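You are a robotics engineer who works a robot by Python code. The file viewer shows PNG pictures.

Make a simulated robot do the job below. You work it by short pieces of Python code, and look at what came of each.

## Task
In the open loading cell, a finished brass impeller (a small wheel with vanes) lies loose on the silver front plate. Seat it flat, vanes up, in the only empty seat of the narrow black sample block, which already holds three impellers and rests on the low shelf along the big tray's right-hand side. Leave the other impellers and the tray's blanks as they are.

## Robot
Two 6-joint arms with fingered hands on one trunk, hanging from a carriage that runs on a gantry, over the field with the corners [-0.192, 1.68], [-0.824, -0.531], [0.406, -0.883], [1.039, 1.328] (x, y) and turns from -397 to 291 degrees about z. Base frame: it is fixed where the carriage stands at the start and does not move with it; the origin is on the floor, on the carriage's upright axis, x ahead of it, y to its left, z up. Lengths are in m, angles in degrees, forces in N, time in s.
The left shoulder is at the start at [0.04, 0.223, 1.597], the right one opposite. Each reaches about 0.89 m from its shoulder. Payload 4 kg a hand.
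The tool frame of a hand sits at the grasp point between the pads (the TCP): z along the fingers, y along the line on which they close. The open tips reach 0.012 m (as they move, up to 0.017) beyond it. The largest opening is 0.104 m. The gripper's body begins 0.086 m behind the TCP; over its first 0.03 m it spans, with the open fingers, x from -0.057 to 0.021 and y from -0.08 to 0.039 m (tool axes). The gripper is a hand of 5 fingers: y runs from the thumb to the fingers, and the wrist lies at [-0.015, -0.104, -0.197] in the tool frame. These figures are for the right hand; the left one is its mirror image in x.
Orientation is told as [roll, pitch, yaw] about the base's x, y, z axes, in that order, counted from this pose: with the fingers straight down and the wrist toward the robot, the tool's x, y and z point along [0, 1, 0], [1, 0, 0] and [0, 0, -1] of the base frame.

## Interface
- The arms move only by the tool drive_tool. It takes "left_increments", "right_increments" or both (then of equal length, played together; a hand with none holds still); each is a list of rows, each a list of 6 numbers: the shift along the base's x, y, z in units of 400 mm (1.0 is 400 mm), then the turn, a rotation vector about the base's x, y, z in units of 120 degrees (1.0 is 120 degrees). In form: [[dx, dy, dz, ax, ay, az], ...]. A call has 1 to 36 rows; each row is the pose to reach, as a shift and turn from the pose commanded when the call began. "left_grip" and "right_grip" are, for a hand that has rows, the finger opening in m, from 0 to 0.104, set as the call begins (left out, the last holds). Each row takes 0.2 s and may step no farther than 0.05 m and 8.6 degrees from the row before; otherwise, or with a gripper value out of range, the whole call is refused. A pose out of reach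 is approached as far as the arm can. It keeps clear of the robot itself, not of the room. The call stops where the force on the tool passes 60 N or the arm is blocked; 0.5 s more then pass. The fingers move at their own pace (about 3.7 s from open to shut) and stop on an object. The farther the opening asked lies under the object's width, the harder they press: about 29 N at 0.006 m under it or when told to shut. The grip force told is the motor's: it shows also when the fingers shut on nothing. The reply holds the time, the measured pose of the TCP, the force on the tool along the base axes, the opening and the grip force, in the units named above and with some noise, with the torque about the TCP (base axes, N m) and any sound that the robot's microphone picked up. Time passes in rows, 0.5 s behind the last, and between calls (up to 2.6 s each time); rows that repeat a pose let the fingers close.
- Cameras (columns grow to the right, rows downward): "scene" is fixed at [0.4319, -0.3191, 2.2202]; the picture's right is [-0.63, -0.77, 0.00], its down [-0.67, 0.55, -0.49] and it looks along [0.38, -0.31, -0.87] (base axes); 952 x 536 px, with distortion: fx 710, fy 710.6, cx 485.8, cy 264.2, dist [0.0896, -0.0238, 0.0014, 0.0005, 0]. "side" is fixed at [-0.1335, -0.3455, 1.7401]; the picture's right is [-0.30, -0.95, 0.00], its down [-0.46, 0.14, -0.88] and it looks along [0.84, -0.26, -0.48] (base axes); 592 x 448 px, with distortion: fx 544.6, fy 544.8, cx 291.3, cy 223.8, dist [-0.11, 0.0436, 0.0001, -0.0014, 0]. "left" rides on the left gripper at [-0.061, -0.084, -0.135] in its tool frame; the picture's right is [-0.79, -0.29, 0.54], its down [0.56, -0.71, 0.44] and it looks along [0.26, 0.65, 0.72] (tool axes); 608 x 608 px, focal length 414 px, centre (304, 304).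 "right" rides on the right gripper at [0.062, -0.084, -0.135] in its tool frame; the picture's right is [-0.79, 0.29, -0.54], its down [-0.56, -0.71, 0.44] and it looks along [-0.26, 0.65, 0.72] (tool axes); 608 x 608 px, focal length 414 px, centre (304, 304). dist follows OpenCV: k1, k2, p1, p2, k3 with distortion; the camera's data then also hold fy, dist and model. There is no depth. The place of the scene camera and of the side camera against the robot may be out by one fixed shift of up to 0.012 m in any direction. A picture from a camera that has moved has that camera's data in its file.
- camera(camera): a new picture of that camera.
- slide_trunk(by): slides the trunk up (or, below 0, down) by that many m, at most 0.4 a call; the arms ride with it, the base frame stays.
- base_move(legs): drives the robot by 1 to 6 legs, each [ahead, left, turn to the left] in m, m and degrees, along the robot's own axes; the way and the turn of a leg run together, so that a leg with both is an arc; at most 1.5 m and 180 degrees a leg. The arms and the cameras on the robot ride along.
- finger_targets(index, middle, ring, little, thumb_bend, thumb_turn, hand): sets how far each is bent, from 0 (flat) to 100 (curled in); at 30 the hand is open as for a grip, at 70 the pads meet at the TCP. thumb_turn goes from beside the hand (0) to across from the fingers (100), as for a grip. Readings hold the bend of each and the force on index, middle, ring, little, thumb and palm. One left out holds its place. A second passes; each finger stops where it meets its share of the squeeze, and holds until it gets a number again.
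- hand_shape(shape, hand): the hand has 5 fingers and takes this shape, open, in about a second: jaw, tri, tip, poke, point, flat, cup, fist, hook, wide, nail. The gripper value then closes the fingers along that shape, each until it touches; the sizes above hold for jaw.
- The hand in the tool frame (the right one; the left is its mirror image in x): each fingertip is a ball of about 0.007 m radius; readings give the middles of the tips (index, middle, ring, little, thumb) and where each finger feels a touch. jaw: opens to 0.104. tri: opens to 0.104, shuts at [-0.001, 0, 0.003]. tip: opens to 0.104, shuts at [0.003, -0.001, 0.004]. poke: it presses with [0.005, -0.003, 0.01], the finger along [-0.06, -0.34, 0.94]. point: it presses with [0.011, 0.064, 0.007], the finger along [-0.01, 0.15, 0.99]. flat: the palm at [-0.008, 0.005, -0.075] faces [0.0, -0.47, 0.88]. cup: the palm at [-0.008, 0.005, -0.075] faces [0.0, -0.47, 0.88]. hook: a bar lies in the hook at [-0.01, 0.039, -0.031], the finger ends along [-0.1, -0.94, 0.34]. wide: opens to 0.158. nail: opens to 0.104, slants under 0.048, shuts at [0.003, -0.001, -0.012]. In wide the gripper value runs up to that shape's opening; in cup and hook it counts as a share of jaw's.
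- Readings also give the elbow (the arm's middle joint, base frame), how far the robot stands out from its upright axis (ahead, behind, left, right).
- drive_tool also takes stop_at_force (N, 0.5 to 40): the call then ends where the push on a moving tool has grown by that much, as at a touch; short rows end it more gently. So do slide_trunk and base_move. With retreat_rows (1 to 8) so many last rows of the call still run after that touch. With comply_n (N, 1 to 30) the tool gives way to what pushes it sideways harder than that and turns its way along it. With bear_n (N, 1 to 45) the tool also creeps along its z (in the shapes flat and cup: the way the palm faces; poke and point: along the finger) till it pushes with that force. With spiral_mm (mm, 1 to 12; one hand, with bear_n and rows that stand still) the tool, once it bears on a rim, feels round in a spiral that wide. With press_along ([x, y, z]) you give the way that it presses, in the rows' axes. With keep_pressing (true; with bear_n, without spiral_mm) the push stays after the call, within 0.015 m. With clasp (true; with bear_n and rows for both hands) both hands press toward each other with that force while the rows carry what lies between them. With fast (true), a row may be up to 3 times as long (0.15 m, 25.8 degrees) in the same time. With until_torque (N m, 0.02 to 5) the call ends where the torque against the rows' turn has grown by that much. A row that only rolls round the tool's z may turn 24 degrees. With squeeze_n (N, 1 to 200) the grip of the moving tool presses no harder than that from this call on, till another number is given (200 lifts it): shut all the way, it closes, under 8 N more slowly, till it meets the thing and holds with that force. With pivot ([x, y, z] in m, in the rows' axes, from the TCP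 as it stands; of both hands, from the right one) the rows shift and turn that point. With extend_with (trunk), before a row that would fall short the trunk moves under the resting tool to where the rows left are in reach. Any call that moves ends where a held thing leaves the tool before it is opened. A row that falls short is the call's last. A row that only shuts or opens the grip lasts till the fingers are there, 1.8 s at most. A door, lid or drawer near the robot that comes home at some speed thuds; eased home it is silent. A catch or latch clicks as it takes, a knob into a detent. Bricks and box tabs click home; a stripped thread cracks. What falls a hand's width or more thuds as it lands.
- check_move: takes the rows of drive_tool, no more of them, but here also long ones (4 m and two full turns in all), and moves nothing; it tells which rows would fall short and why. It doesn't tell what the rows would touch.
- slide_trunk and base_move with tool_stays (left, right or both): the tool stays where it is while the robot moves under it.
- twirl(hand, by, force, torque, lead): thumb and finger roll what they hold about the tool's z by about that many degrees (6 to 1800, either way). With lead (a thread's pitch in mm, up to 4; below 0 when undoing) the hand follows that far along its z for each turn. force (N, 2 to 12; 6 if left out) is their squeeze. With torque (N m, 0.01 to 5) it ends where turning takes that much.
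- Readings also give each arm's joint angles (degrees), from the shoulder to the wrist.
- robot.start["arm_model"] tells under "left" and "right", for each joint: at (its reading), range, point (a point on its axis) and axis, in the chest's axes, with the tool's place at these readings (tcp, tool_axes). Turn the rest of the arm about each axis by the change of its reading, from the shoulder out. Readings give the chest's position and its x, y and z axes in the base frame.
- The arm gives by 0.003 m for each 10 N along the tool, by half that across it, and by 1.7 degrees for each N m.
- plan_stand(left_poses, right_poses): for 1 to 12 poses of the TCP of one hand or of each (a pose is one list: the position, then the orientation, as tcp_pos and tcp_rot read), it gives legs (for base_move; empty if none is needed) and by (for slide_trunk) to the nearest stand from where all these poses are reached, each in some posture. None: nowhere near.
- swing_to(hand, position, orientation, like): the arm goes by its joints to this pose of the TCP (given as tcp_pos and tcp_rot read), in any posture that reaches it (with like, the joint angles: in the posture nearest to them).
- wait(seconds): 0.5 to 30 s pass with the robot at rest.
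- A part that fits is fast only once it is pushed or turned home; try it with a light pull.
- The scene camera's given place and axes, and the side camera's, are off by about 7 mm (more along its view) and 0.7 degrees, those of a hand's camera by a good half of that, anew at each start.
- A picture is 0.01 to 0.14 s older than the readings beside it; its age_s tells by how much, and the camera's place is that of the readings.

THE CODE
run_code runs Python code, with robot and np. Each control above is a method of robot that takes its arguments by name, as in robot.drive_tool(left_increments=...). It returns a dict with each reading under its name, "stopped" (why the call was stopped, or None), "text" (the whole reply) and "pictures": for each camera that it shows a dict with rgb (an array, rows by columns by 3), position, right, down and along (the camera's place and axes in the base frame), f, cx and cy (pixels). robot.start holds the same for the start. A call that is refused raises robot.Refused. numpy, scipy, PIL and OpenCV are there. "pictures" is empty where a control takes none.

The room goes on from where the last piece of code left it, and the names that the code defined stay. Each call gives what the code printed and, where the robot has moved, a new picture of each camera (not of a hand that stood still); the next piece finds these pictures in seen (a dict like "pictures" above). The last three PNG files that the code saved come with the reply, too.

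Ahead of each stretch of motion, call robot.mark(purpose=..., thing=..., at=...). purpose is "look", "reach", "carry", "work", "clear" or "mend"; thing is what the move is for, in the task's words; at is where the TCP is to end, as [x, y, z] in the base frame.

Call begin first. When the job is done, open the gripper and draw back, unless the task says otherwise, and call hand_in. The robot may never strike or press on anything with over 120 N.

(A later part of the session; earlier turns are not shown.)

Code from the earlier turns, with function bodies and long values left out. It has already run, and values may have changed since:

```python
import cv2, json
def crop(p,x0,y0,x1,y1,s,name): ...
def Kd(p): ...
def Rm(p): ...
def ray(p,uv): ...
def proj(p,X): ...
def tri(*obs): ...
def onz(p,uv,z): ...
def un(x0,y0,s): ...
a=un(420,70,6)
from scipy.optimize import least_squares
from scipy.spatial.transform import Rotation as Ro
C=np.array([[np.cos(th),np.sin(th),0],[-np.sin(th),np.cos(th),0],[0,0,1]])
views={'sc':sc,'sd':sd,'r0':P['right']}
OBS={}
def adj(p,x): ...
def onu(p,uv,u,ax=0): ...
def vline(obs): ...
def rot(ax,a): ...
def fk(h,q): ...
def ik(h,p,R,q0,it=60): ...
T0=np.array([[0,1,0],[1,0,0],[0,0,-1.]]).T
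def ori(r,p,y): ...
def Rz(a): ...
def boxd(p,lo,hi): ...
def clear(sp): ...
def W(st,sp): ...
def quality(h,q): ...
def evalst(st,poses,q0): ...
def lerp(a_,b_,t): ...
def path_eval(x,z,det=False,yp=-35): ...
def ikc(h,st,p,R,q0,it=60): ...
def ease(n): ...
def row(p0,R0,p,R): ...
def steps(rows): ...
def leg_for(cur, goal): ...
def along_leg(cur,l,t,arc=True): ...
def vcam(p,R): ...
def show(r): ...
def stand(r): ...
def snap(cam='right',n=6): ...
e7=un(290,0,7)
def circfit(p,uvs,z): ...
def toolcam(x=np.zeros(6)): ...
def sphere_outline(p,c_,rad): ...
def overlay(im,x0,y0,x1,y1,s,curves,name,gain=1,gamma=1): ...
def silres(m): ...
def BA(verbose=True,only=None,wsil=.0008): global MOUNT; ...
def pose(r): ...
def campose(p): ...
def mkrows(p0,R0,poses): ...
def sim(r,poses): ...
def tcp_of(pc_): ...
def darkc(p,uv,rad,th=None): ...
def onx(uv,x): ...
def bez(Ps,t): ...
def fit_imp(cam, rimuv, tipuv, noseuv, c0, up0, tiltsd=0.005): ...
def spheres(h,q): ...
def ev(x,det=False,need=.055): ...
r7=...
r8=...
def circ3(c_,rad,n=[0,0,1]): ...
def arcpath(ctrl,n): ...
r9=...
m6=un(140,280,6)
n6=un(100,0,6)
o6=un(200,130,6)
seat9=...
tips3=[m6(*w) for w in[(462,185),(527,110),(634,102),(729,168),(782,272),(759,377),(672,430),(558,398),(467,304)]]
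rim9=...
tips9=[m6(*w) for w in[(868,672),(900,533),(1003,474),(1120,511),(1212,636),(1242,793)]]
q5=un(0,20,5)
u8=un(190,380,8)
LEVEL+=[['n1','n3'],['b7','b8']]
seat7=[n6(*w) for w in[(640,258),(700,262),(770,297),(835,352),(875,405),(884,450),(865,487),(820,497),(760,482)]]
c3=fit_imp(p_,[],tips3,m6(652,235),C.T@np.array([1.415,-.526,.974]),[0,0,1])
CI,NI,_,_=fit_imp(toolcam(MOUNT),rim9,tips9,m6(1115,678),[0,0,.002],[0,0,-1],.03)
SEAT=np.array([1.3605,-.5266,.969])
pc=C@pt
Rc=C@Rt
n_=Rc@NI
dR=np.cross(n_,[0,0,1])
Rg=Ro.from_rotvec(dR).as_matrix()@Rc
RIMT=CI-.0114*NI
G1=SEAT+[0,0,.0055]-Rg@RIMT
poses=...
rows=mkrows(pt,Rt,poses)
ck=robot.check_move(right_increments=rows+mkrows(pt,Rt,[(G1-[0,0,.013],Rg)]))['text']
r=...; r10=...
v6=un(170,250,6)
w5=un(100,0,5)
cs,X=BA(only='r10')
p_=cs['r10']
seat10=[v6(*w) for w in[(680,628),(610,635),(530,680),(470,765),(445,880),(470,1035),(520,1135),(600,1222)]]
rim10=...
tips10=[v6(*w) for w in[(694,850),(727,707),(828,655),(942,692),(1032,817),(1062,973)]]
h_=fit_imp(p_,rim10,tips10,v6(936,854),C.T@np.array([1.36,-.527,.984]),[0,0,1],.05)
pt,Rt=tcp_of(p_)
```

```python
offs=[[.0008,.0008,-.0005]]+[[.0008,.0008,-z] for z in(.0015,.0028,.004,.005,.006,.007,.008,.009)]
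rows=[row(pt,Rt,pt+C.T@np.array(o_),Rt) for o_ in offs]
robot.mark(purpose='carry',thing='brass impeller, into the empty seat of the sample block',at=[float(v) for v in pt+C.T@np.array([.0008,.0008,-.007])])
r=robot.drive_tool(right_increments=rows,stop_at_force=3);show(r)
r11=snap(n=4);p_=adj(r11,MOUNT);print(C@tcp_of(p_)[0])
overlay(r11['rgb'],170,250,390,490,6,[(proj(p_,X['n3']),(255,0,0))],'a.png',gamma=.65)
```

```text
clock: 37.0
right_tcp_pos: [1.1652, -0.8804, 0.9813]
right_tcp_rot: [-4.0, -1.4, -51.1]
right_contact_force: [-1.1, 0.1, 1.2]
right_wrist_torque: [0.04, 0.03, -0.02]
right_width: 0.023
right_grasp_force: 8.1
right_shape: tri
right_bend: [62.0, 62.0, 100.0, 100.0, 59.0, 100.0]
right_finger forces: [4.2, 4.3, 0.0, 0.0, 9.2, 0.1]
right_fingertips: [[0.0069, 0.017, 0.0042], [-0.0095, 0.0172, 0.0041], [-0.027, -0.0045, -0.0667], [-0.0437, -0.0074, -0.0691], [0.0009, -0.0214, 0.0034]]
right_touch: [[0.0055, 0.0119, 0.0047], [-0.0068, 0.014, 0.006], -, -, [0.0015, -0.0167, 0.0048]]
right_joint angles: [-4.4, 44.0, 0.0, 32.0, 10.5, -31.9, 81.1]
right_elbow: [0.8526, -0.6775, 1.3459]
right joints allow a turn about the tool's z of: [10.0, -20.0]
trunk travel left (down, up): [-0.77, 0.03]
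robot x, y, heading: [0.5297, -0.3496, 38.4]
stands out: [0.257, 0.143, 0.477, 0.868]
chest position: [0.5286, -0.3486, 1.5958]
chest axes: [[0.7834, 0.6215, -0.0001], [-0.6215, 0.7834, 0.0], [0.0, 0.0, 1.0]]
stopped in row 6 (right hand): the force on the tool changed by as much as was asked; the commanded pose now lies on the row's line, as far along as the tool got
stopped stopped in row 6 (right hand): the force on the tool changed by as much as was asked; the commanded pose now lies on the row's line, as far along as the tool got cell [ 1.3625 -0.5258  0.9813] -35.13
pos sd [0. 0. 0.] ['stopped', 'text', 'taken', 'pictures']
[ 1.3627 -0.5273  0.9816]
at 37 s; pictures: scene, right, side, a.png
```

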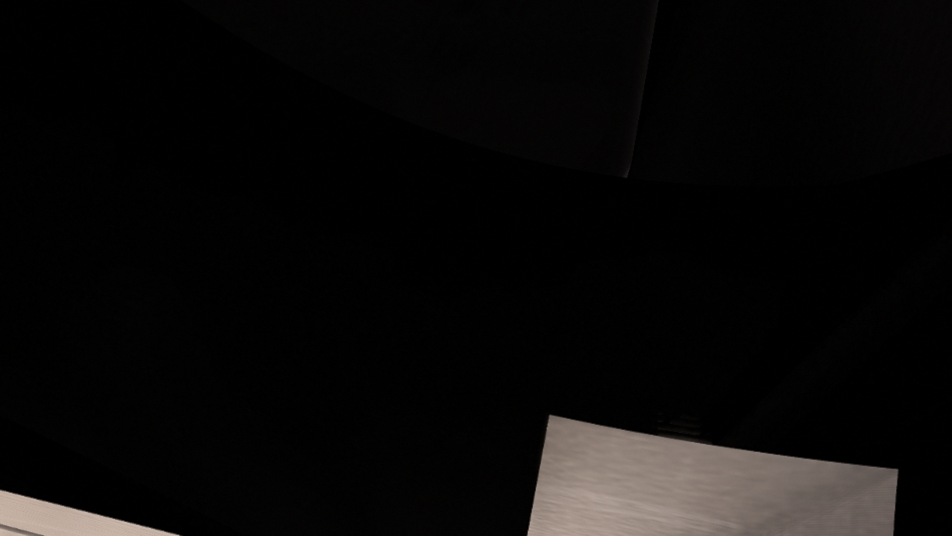

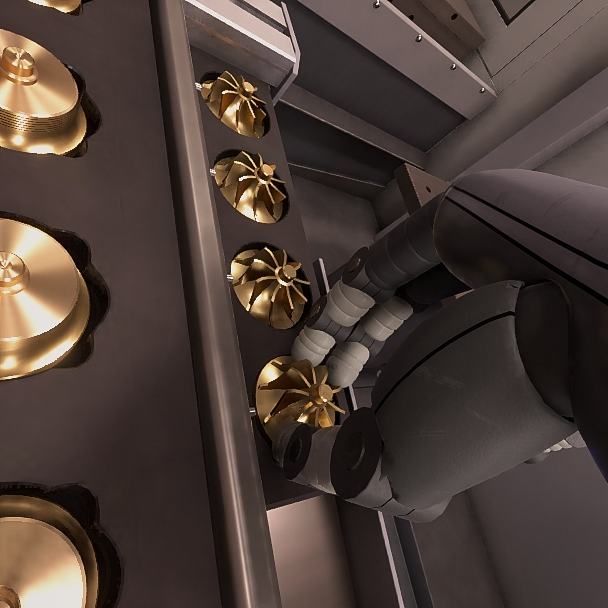

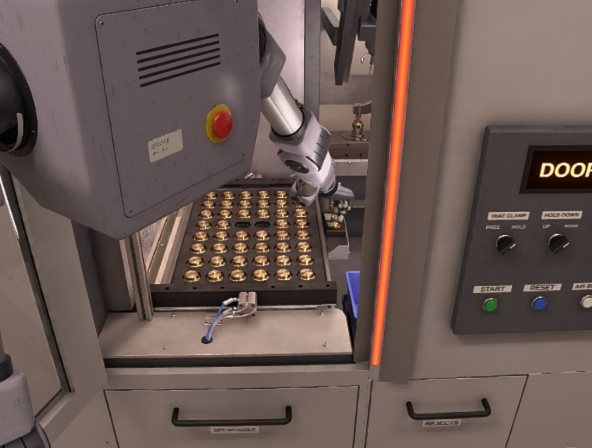

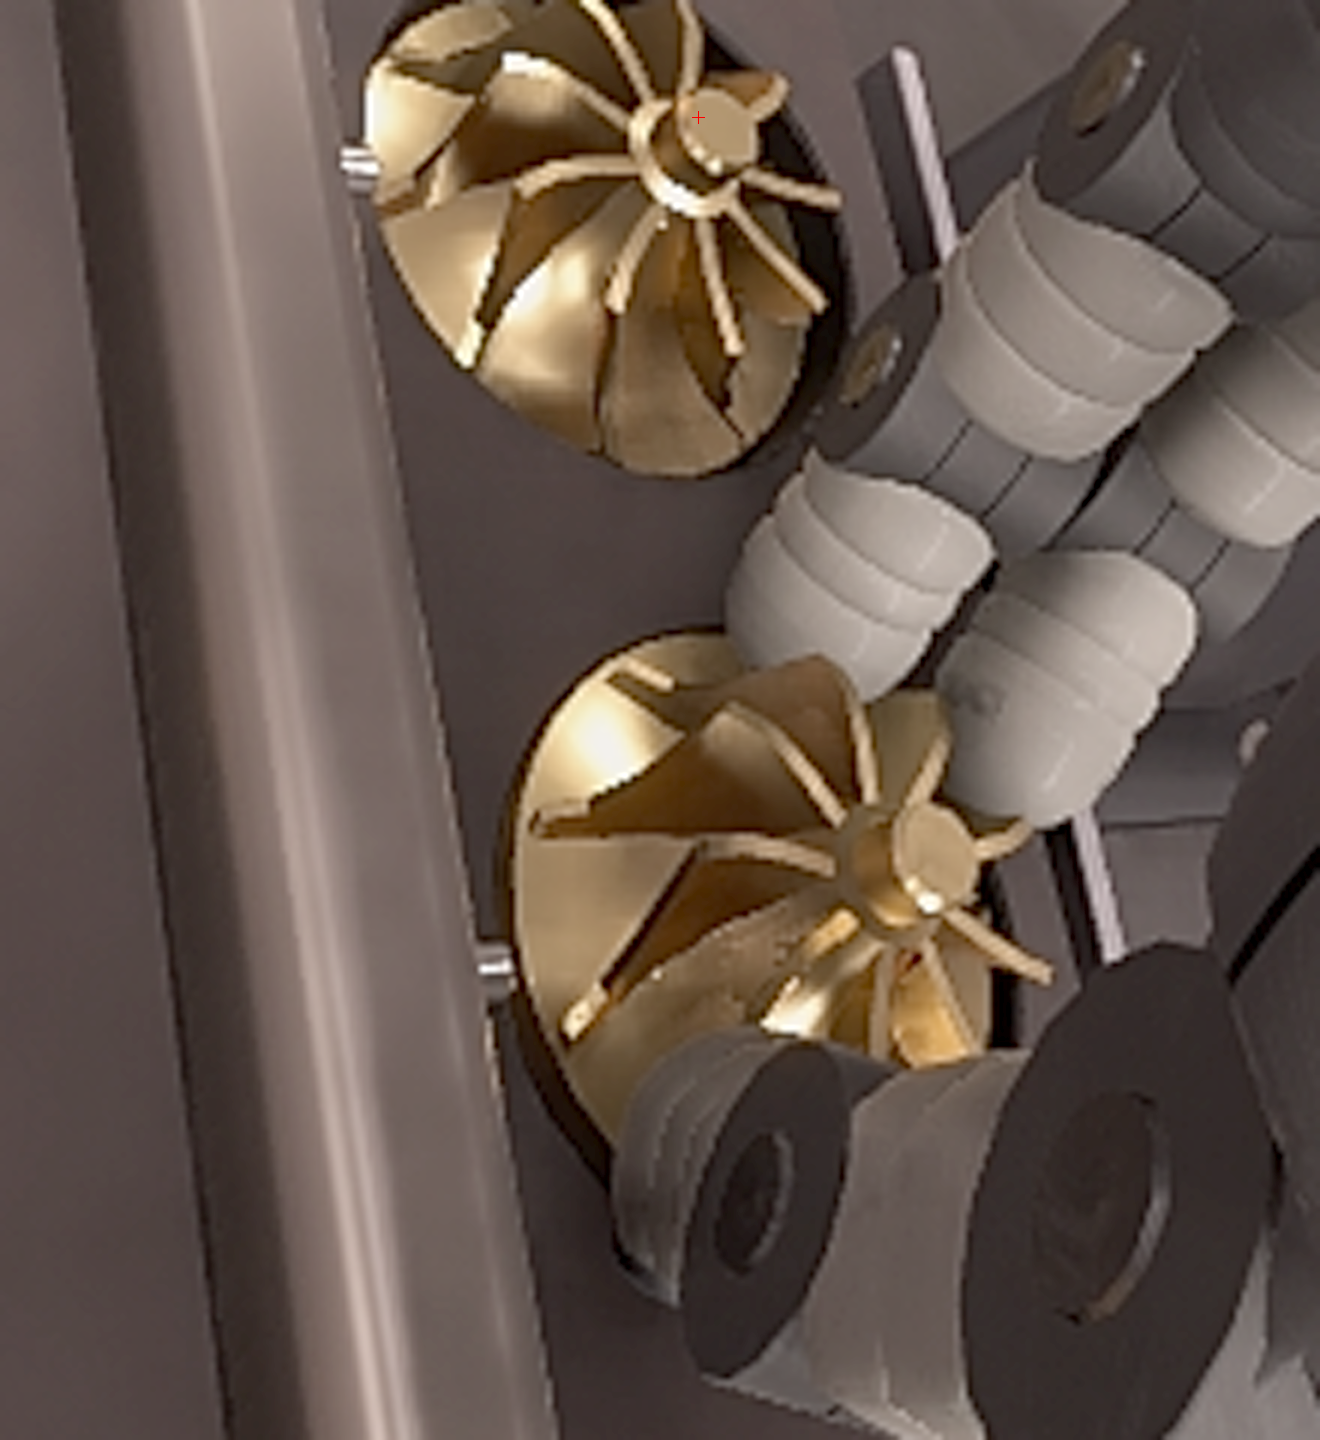

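```python
views['r11']=r11
def track(pa,pb,uv,w=7):
    ga=cv2.cvtColor(pa['rgb'],cv2.COLOR_RGB2GRAY);gb=cv2.cvtColor(pb['rgb'],cv2.COLOR_RGB2GRAY)
    o,st,_=cv2.calcOpticalFlowPyrLK(ga,gb,np.float32([[uv]]),None,winSize=(2*w+1,2*w+1),maxLevel=3);return tuple(float(v) for v in o[0,0])
for k in['n1','n2','n3','lipend','lipback','prof','t0','t3','t4','t5','t6','t7','t8']: OBS[k]['r11']=track(r10,r11,OBS[k]['r10'])
cs,X=BA(verbose=False);p_=cs['r11'];print({k:np.round(proj(p_,X[k])[0]-OBS[k]['r11'],1).tolist() for k in OBS if 'r11' in OBS[k]})
print(C@tcp_of(cs['r10'])[0],C@tcp_of(p_)[0])
overlay(r11['rgb'],240,340,365,465,10,[],'a.png',gamma=.45)
f10=circfit(cs['r10'],seat10,.969)[0]
overlay(r11['rgb'],240,340,365,465,10,[(proj(p_,circ3(C.T@np.r_[f10[:2],.969],f10[2])),(0,255,0))],'b.png',gamma=.45)
```

```text
{'lipback': [0.1, 0.1], 'n1': [0.1, -0.1], 'n3': [-0.1, 0.0], 'prof': [-0.3, 0.0], 'lipend': [-0.0, -0.0], 'n2': [-0.1, 0.0], 't0': [-0.2, -0.1], 't3': [-0.2, -0.2], 't4': [0.1, -0.1], 't5': [-0.0, 0.1], 't6': [-0.1, -0.1], 't7': [-0.1, 0.0], 't8': [-0.1, -0.1]}
[ 1.3623 -0.5278  0.9846] [ 1.3634 -0.5265  0.9812]
at 37 s; pictures: a.png, b.png
```

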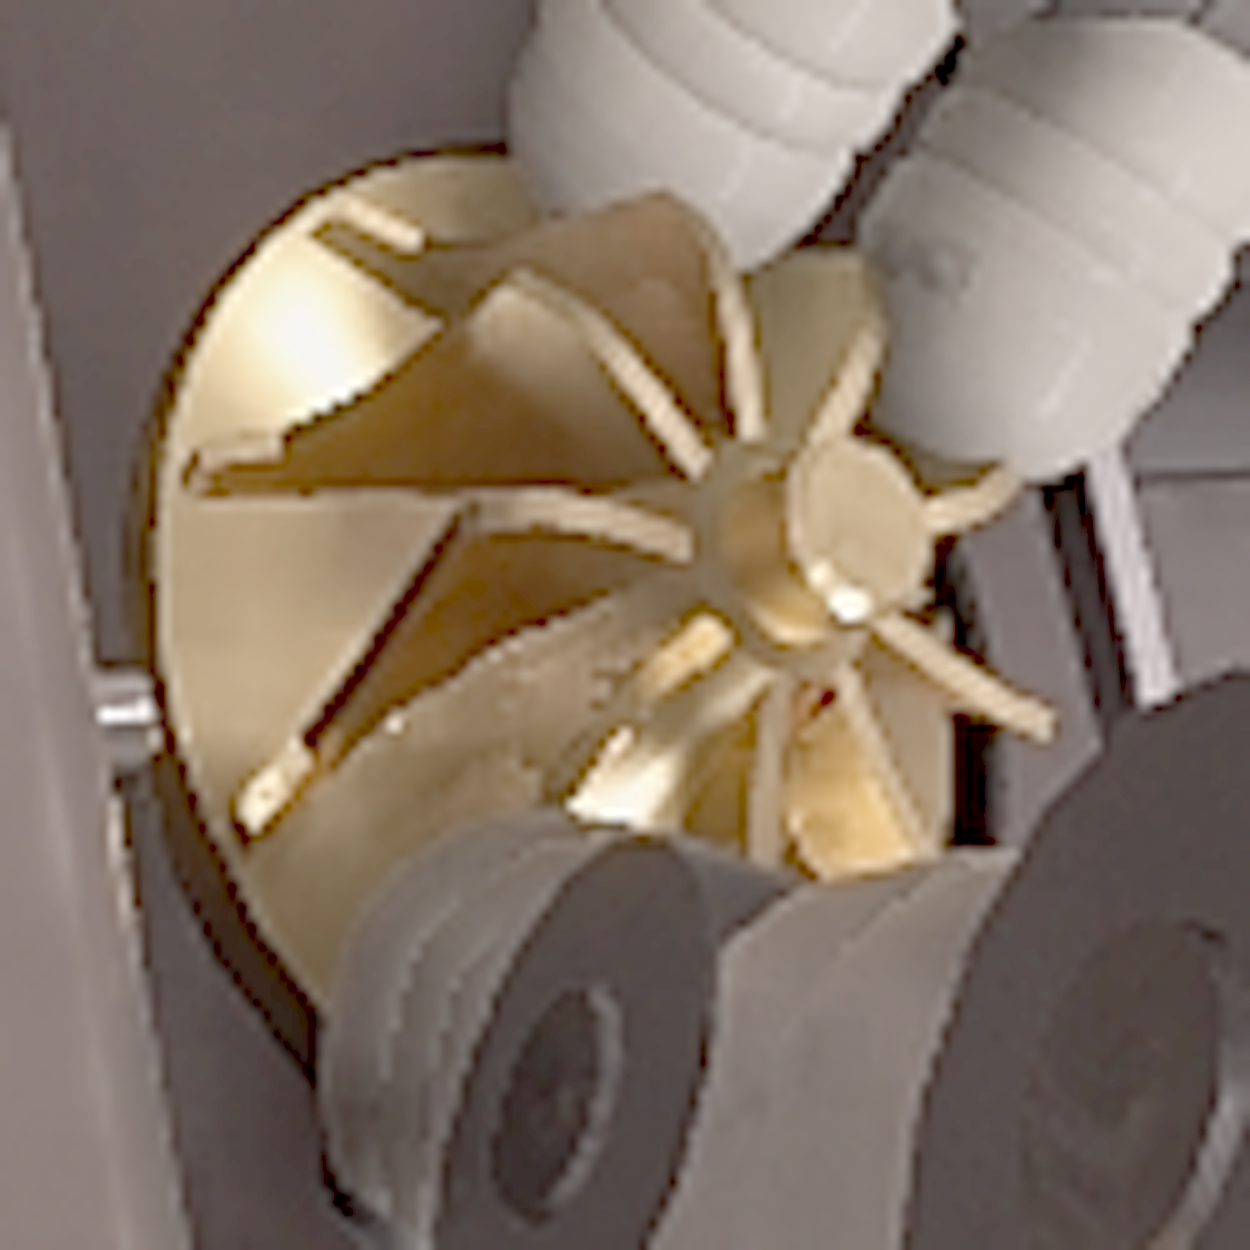

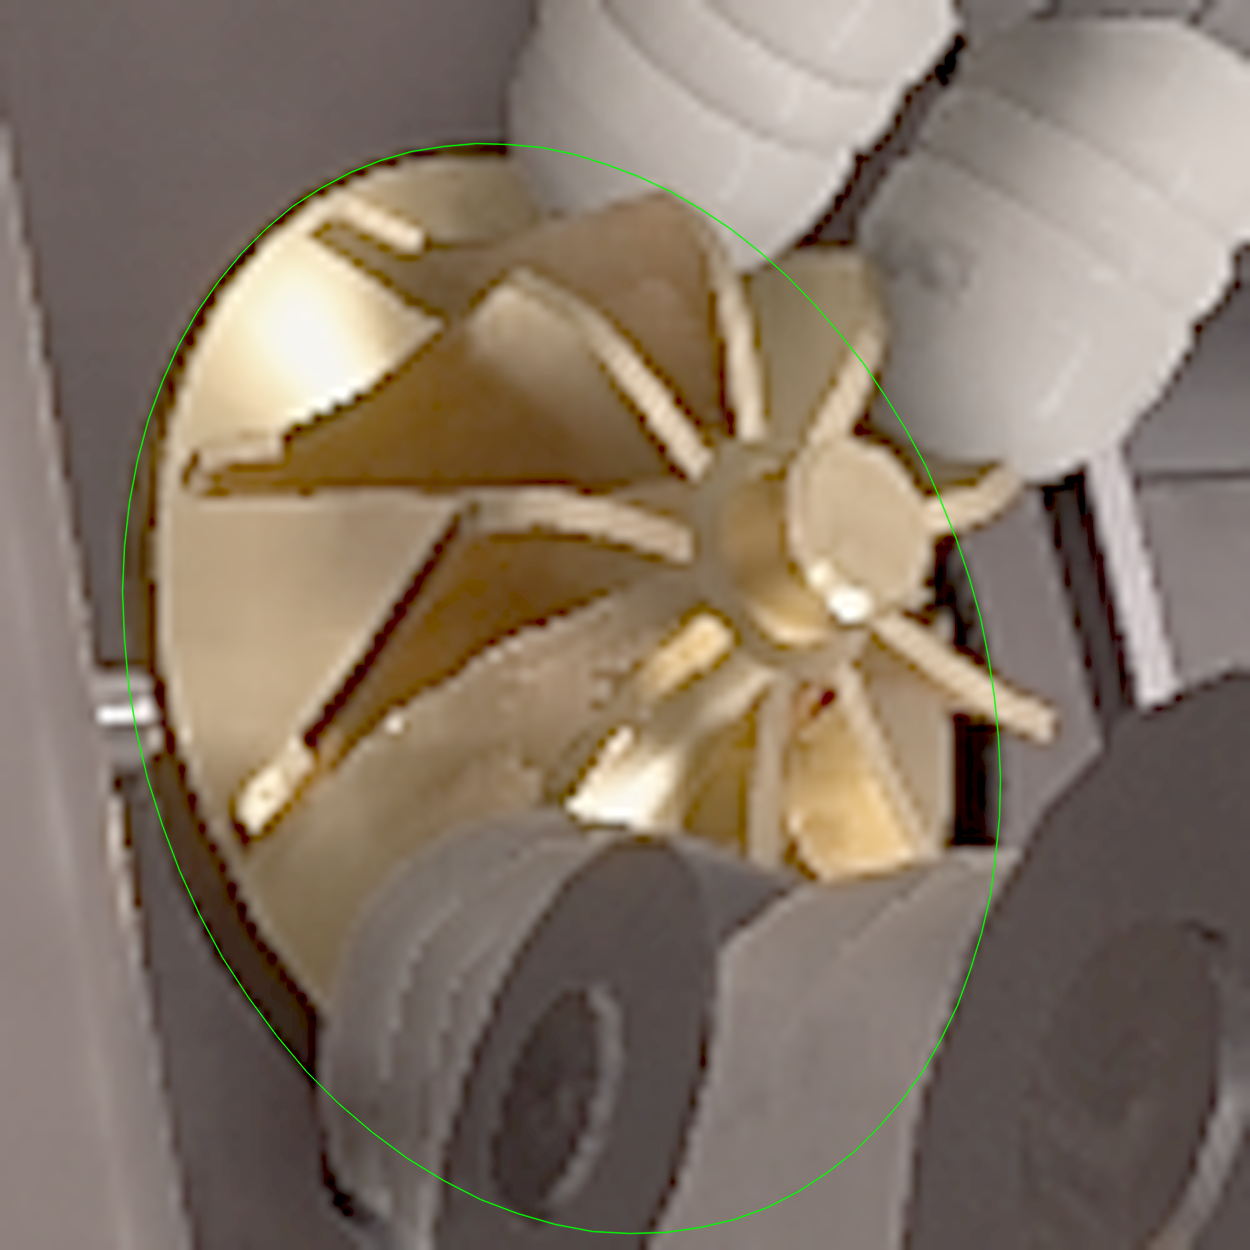

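```python
y10=un(240,340,10)
rim11=[y10(*w) for w in[(157,590),(168,720),(225,865),(315,1005),(952,770),(948,840),(490,156),(400,166),(300,215),(215,310),(170,440)]]
tips11=[y10(*w) for w in[(468,512),(517,272),(672,192),(858,252),(1022,468),(1056,730)]]
h_=fit_imp(p_,rim11,tips11,y10(860,527),C.T@np.array([1.36,-.527,.981]),[0,0,1],.05);print('held tops',C@h_[0],'rim',C@(h_[0]-.0114*h_[1]),C@h_[1],h_[2:])
seat11=[y10(*w) for w in[(128,600),(165,840),(230,965),(305,1065),(995,830),(993,750),(978,630),(955,545),(490,142)]]
print('seat',f10,circfit(p_,seat11,.969))
for z in(.9685,.9695,.9705): print(z,circfit(p_,rim11,z))
pt,Rt=tcp_of(p_);print('tips',[(C@(pt+Rt@np.array(f_))) for f_ in np.array(r['right_fingertips'])[[0,1,4]]])
```

```text
held tops [ 1.3611 -0.5272  0.9806] rim [ 1.3612 -0.5268  0.9692] [-0.008  -0.041   0.9991] (np.float64(18.5), array([0.0001, 0.0004, 0.0005, 0.0084, 0.0068]))
seat [ 1.3605 -0.5272  0.0216] (array([ 1.3606, -0.5271,  0.0215]), np.float64(0.0002))
0.9685 (array([ 1.3618, -0.5273,  0.0199]), np.float64(0.0003))
0.9695 (array([ 1.3616, -0.5264,  0.0198]), np.float64(0.0003))
0.9705 (array([ 1.3614, -0.5256,  0.0196]), np.float64(0.0002))
tips [array([ 1.3812, -0.5309,  0.977 ]), array([ 1.372 , -0.5444,  0.9782]), array([ 1.3463, -0.5137,  0.9772])]
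at 37 s; pictures: none, as the robot has not moved
```

```python
offs=[[-.0009,-.0007,0],[-.0009,-.0007,-.0004]]+[[-.0009,-.0007,-z] for z in(.001,.0016,.0022,.0028,.0034,.004)]
rows=[row(pt,Rt,pt+C.T@np.array(o_),Rt) for o_ in offs]
robot.mark(purpose='carry',thing='brass impeller, into the empty seat of the sample block',at=[float(v) for v in pt+C.T@np.array([-.0009,-.0007,-.002])])
r=robot.drive_tool(right_increments=rows,stop_at_force=3.5);show(r)
r12=snap(n=4);views['r12']=r12
for k in['n1','n2','n3','lipend','lipback','prof','t0','t3','t4','t5','t6','t7','t8']: OBS[k]['r12']=track(r11,r12,OBS[k]['r11'])
cs,X=BA(verbose=False);p_=cs['r12'];print(C@tcp_of(cs['r11'])[0],C@tcp_of(p_)[0])
f10=circfit(cs['r10'],seat10,.969)[0]
overlay(r12['rgb'],240,340,365,465,10,[(proj(p_,circ3(C.T@np.r_[f10[:2],.969],f10[2])),(0,255,0))],'b.png',gamma=.45)
```

```text
clock: 38.5
right_tcp_pos: [1.1649, -0.8808, 0.9813]
right_tcp_rot: [-4.0, -1.4, -51.1]
right_contact_force: [0.6, 1.1, 0.6]
right_wrist_torque: [0.05, 0.01, -0.03]
right_width: 0.0231
right_grasp_force: 8.0
right_shape: tri
right_bend: [63.0, 63.0, 100.0, 100.0, 59.0, 100.0]
right_finger forces: [4.1, 4.2, 0.0, 0.0, 8.8, 0.0]
right_fingertips: [[0.0069, 0.017, 0.0042], [-0.0095, 0.0172, 0.0041], [-0.027, -0.0045, -0.0667], [-0.0437, -0.0074, -0.0691], [0.0003, -0.0216, 0.0037]]
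right_touch: [[0.0048, 0.0124, 0.004], [-0.0069, 0.0122, 0.0068], -, -, [0.0012, -0.0166, 0.0049]]
right_joint angles: [-4.9, 44.0, 0.0, 32.5, 10.5, -32.0, 81.4]
right_elbow: [0.852, -0.6773, 1.3477]
right joints allow a turn about the tool's z of: [10.0, -20.0]
trunk travel left (down, up): [-0.77, 0.03]
robot x, y, heading: [0.5297, -0.3496, 38.4]
stands out: [0.256, 0.143, 0.477, 0.868]
chest position: [0.5286, -0.3486, 1.5957]
chest axes: [[0.7834, 0.6215, 0.0], [-0.6215, 0.7834, 0.0], [0.0, 0.0, 1.0]]
stopped in row 5 (right hand): the force on the tool changed by as much as was asked; the commanded pose now lies on the row's line, as far along as the tool got
stopped stopped in row 5 (right hand): the force on the tool changed by as much as was asked; the commanded pose now lies on the row's line, as far along as the tool got cell [ 1.3623 -0.5263  0.9813] -35.13
pos sd [0. 0. 0.] ['stopped', 'text', 'taken', 'pictures']
[ 1.3635 -0.5264  0.9813] [ 1.3623 -0.5262  0.982 ]
at 39 s; pictures: scene, side, b.png
```

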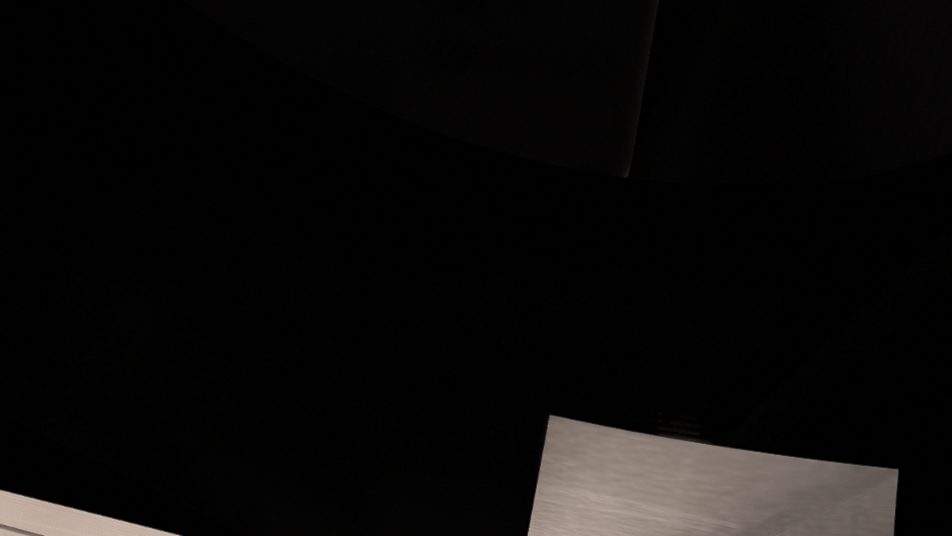

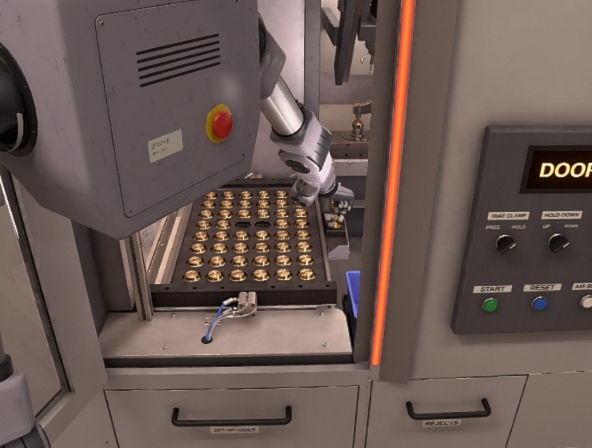

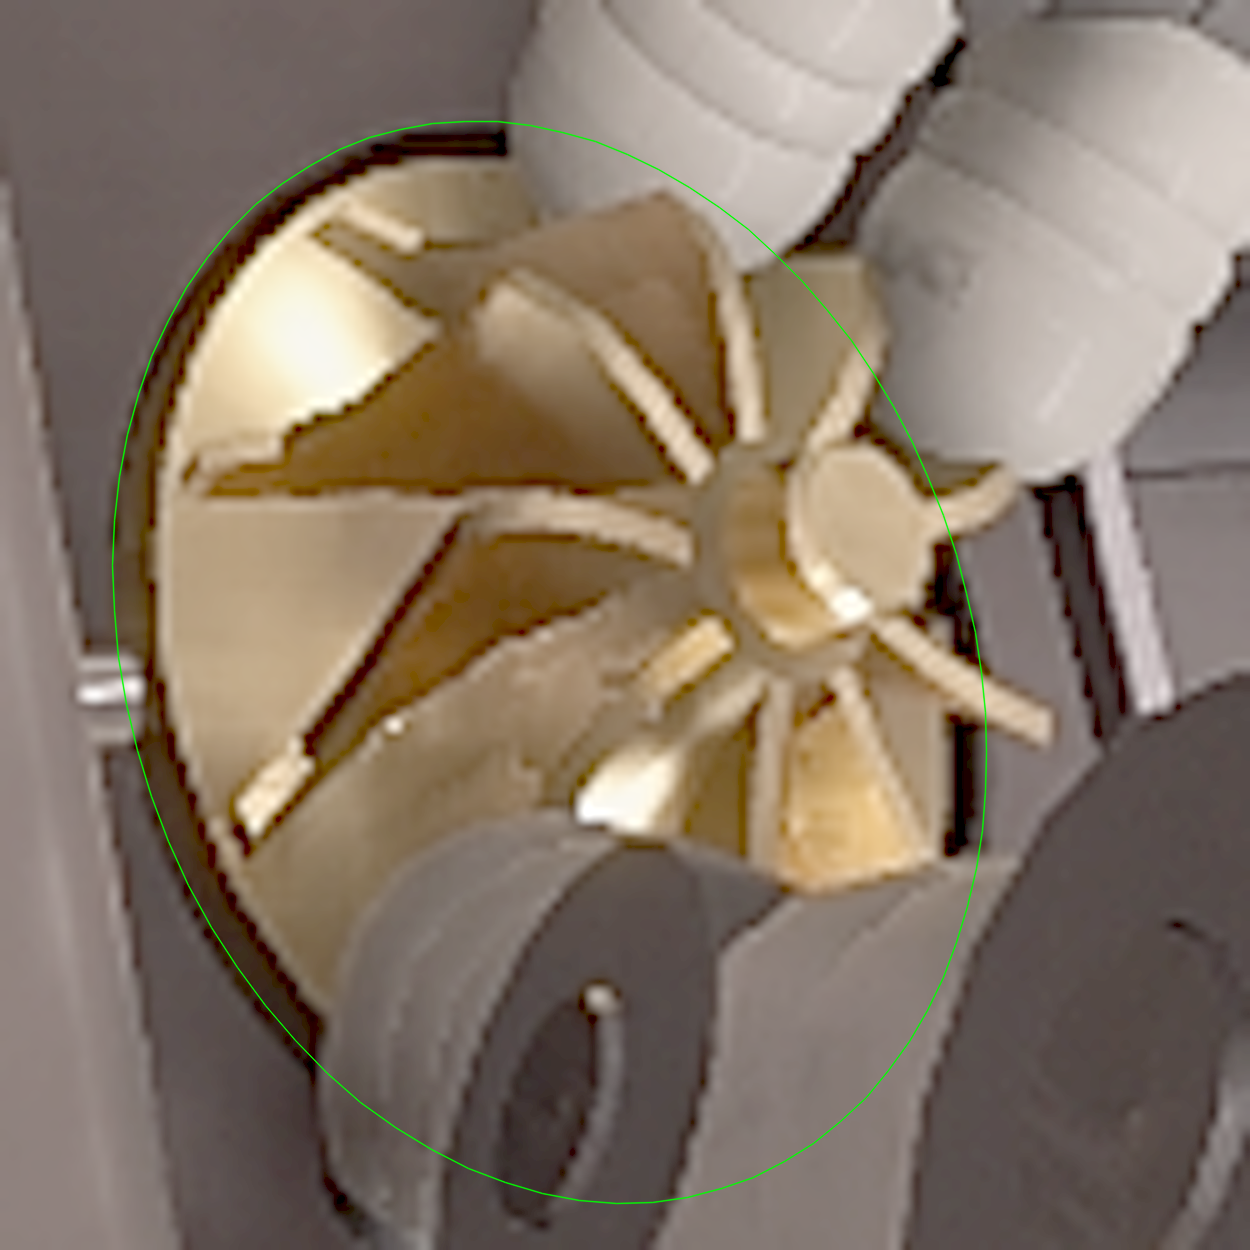

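```python
pt,Rt=tcp_of(p_)
robot.mark(purpose='clear',thing='brass impeller, in the seat of the sample block',at=[float(v) for v in pt])
r=robot.drive_tool(right_increments=[[0,0,0,0,0,0]],right_grip=.037);show(r)
r13=snap(n=4);views['r13']=r13
for k in['n1','n2','n3','lipend','lipback','prof','t0','t3','t6','t7','t8']: OBS[k]['r13']=track(r12,r13,OBS[k]['r12'],5)
cs,X=BA(verbose=False);p_=cs['r13'];print(C@tcp_of(p_)[0],{k:np.round(proj(p_,X[k])[0]-OBS[k]['r13'],1).tolist() for k in OBS if 'r13' in OBS[k]})
f10=circfit(cs['r10'],seat10,.969)[0]
overlay(r13['rgb'],240,340,365,465,10,[(proj(p_,circ3(C.T@np.r_[f10[:2],.969],f10[2])),(0,255,0)),(proj(p_,C.T@np.r_[f10[:2],X['n3'][2]]),(255,0,0))],'b.png',gamma=.6)
```

```text
clock: 40.0
right_tcp_pos: [1.1648, -0.8809, 0.9814]
right_tcp_rot: [-4.0, -1.5, -51.0]
right_contact_force: [-0.1, 0.8, 0.9]
right_mean force: [0.14, 0.13, 0.37]
right_wrist_torque: [0.02, 0.01, -0.01]
right_width: 0.0401
right_grasp_force: 0.1
right_shape: tri
right_bend: [55.0, 56.0, 96.0, 96.0, 53.0, 100.0]
right_finger forces: [0.0, 0.0, 0.0, 0.0, 0.7, 0.1]
right_fingertips: [[0.0087, 0.0264, 0.0042], [-0.01, 0.025, 0.0042], [-0.0258, -0.0076, -0.0556], [-0.0425, -0.0094, -0.0616], [0.0008, -0.0302, 0.0034]]
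right_touch: [-, -, -, -, [0.0044, -0.0345, 0.0124]]
right_joint angles: [-5.0, 44.0, 0.0, 32.6, 10.4, -32.0, 81.5]
right_elbow: [0.8542, -0.6796, 1.3478]
right joints allow a turn about the tool's z of: [10.0, -20.0]
trunk travel left (down, up): [-0.77, 0.03]
robot x, y, heading: [0.5297, -0.3496, 38.4]
stands out: [0.256, 0.143, 0.477, 0.873]
chest position: [0.5286, -0.3486, 1.5958]
chest axes: [[0.7834, 0.6215, 0.0], [-0.6215, 0.7834, -0.0001], [0.0, 0.0, 1.0]]
stopped None cell [ 1.3622 -0.5264  0.9814] -35.03
pos sd [0. 0. 0.] ['stopped', 'text', 'taken', 'pictures']
[ 1.3597 -0.5256  0.9828] {'lipback': [-0.2, 0.9], 'n1': [0.0, -0.6], 'n3': [-1.0, -4.7], 'prof': [-0.7, -0.0], 'lipend': [-1.0, -3.2], 'n2': [-0.4, -2.1], 't0': [-0.1, -3.9], 't3': [-1.0, -3.6], 't6': [6.3, 26.7], 't7': [-2.0, -6.3], 't8': [-0.6, -4.4]}
at 40 s; pictures: scene, right, side, b.png
```

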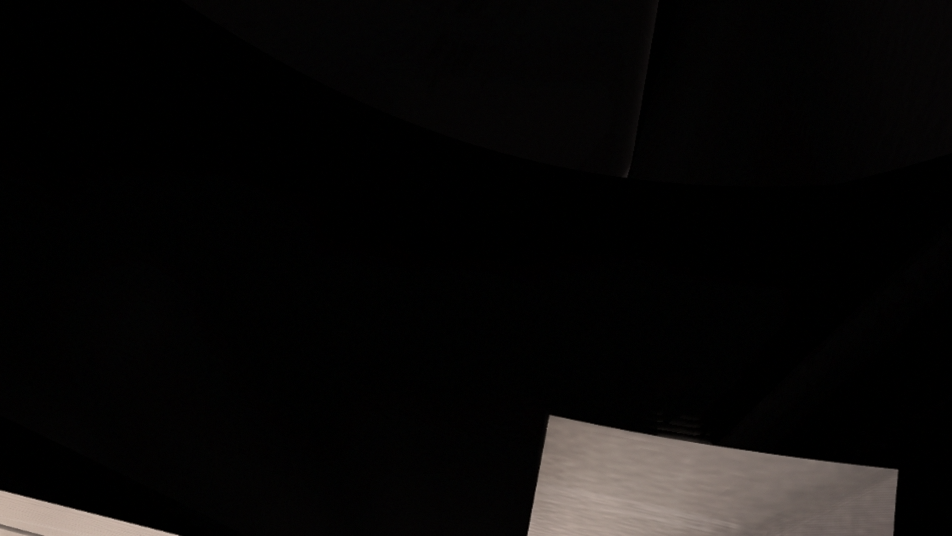

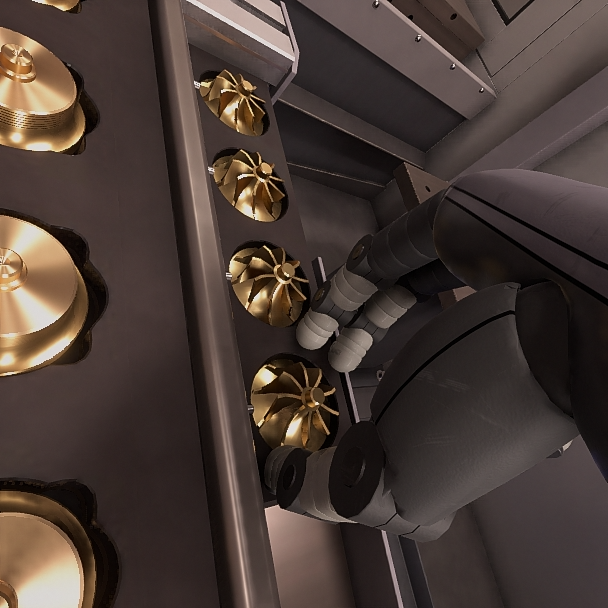

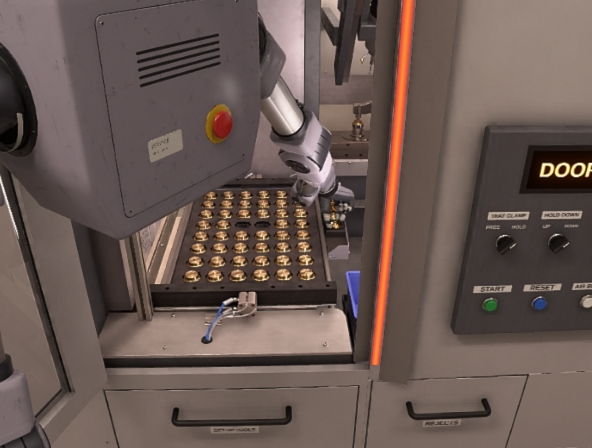

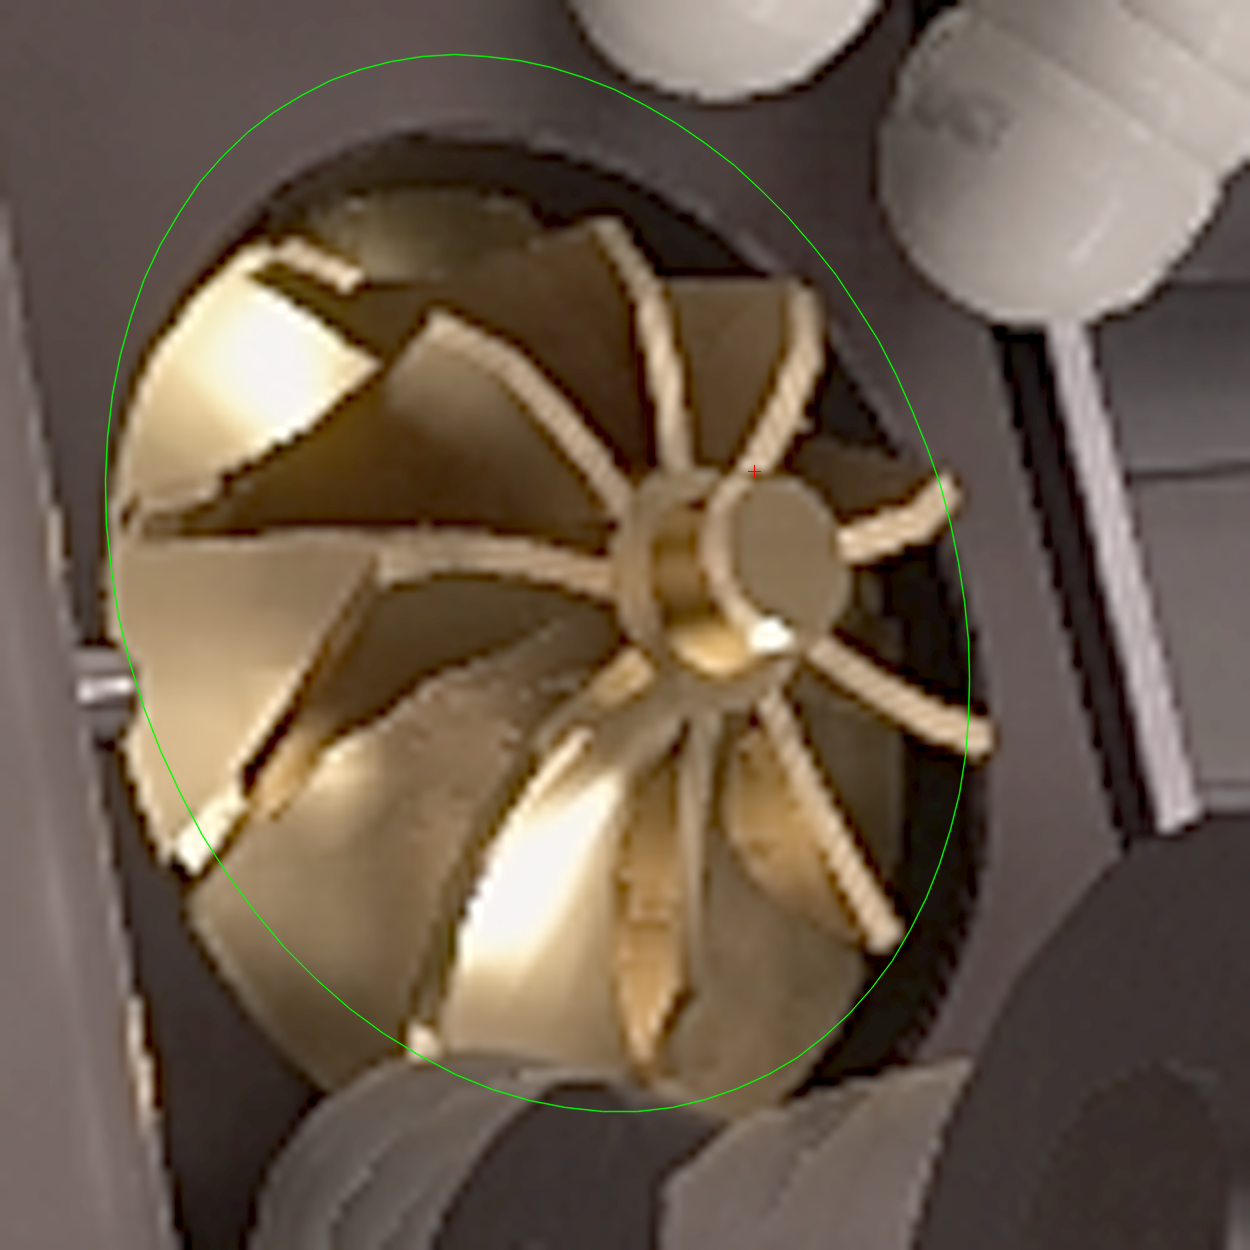

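```python
del OBS['t6']['r13']
cs,X=BA(verbose=False);p_=cs['r13'];pt,Rt=tcp_of(p_);pc=C@pt;print(pc)
tips13=[y10(*w) for w in[(375,570),(432,315),(602,218),(802,285),(957,482),(992,742),(892,946),(690,985)]]
rim13=[y10(*w) for w in[(430,186),(340,203),(520,206),(905,780),(868,980),(805,1075)]]
h_=fit_imp(p_,rim13,tips13,y10(783,560),C.T@np.array([1.36,-.527,.976]),[0,0,1],.05)
print('placed: vane tops',C@h_[0],'axis',C@h_[1],h_[2:],'neighbour tops',C@fit_imp(cs['r9'],[],tips3,m6(652,235),C.T@np.array([1.415,-.526,.974]),[0,0,1])[0],'seat',circfit(cs['r10'],seat10,.969))
ok=abs(h_[0][2]-.9757)<.002 and h_[1][2]>np.cos(np.radians(3))
OUT=np.array([1.412,-.405,1.05]);Ro_=ori(0,0,-43.5);dR=Ro.from_matrix(Ro_@(C@Rt).T).as_rotvec()
ctrl=[pc,pc+[0,0,.04],pc+[0,-.004,.08],pc+[.01,.03,.07],OUT]
poses=[(p,Ro.from_rotvec(dR*np.clip((t-.2)/.8,0,1)).as_matrix()@C@Rt) for p,t in arcpath(ctrl,13)]
for p,_ in poses: print(p)
qo=sim(r,poses);rows=mkrows(pt,Rt,poses)
ck=robot.check_move(right_increments=rows)['text'];print(ok,ck)
if ok and 'short' not in ck:
    robot.mark(purpose='clear',thing='brass impeller, seated in the sample block',at=[float(v) for v in C.T@OUT])
    r=robot.drive_tool(right_increments=rows);show(r)
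    crop(snap('side',3),290,170,370,270,10,'a.png')
```

```text
[ 1.3626 -0.5263  0.982 ]
placed: vane tops [ 1.3605 -0.5273  0.9766] axis [-0.0016  0.0093  1.    ] (np.float64(7.5), array([0.0001, 0.0005, 0.0006, 0.0082, 0.0055])) neighbour tops [ 1.4148 -0.5267  0.9771] seat (array([ 1.3606, -0.5273,  0.0217]), np.float64(0.0001))
[ 1.3626 -0.5263  0.9851]
[ 1.3626 -0.5264  0.9937]
[ 1.3627 -0.5262  1.0068]
[ 1.3635 -0.5246  1.0234]
[ 1.3666 -0.5167  1.0403]
[ 1.3732 -0.4996  1.0493]
[ 1.3808 -0.4801  1.0517]
[ 1.3885 -0.4609  1.0518]
[ 1.3958 -0.4432  1.0512]
[ 1.4022 -0.4278  1.0507]
[ 1.4074 -0.4158  1.0503]
[ 1.4108 -0.4078  1.0501]
[ 1.412 -0.405  1.05 ]
ikerr 0.0001 clear,sv,margin [ 0.0711  0.0426 33.5455] [  3.  46.   0.  50.  10. -57.  88.]
True every row is in reach
right fingertips at the last pose, as now bent (base frame): [[1.265, -0.796, 1.045], [1.249, -0.805, 1.045], [1.219, -0.785, 1.105], [1.204, -0.792, 1.111], [1.23, -0.752, 1.046]]
clock: 43.0
right_tcp_pos: [1.2448, -0.7781, 1.0497]
right_tcp_rot: [-0.1, -0.1, -59.3]
right_contact_force: [0.5, 0.2, -0.5]
right_wrist_torque: [0.02, 0.0, -0.03]
right_width: 0.0374
right_grasp_force: 0.0
right_shape: tri
right_bend: [55.0, 56.0, 95.0, 96.0, 55.0, 100.0]
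right_finger forces: [0.1, 0.1, 0.2, 0.0, 0.0, 0.0]
right_fingertips: [[0.0087, 0.0264, 0.0042], [-0.01, 0.025, 0.0042], [-0.0258, -0.0076, -0.0556], [-0.0425, -0.0094, -0.0616], [0.0001, -0.0268, 0.0033]]
right_joint angles: [2.6, 45.3, 0.0, 49.5, 9.8, -56.7, 88.1]
right_elbow: [0.8807, -0.6672, 1.3572]
right joints allow a turn about the tool's z of: [20.0, -50.0]
trunk travel left (down, up): [-0.77, 0.03]
robot x, y, heading: [0.5297, -0.3496, 38.4]
stands out: [0.388, 0.143, 0.477, 0.842]
chest position: [0.5286, -0.3486, 1.5958]
chest axes: [[0.7835, 0.6215, 0.0], [-0.6215, 0.7835, 0.0], [0.0, 0.0, 1.0]]
stopped None cell [ 1.4108 -0.4056  1.0497] -43.33
pos sd [0. 0. 0.] ['stopped', 'text', 'taken', 'pictures']
at 43 s; pictures: scene, right, side, a.png
```

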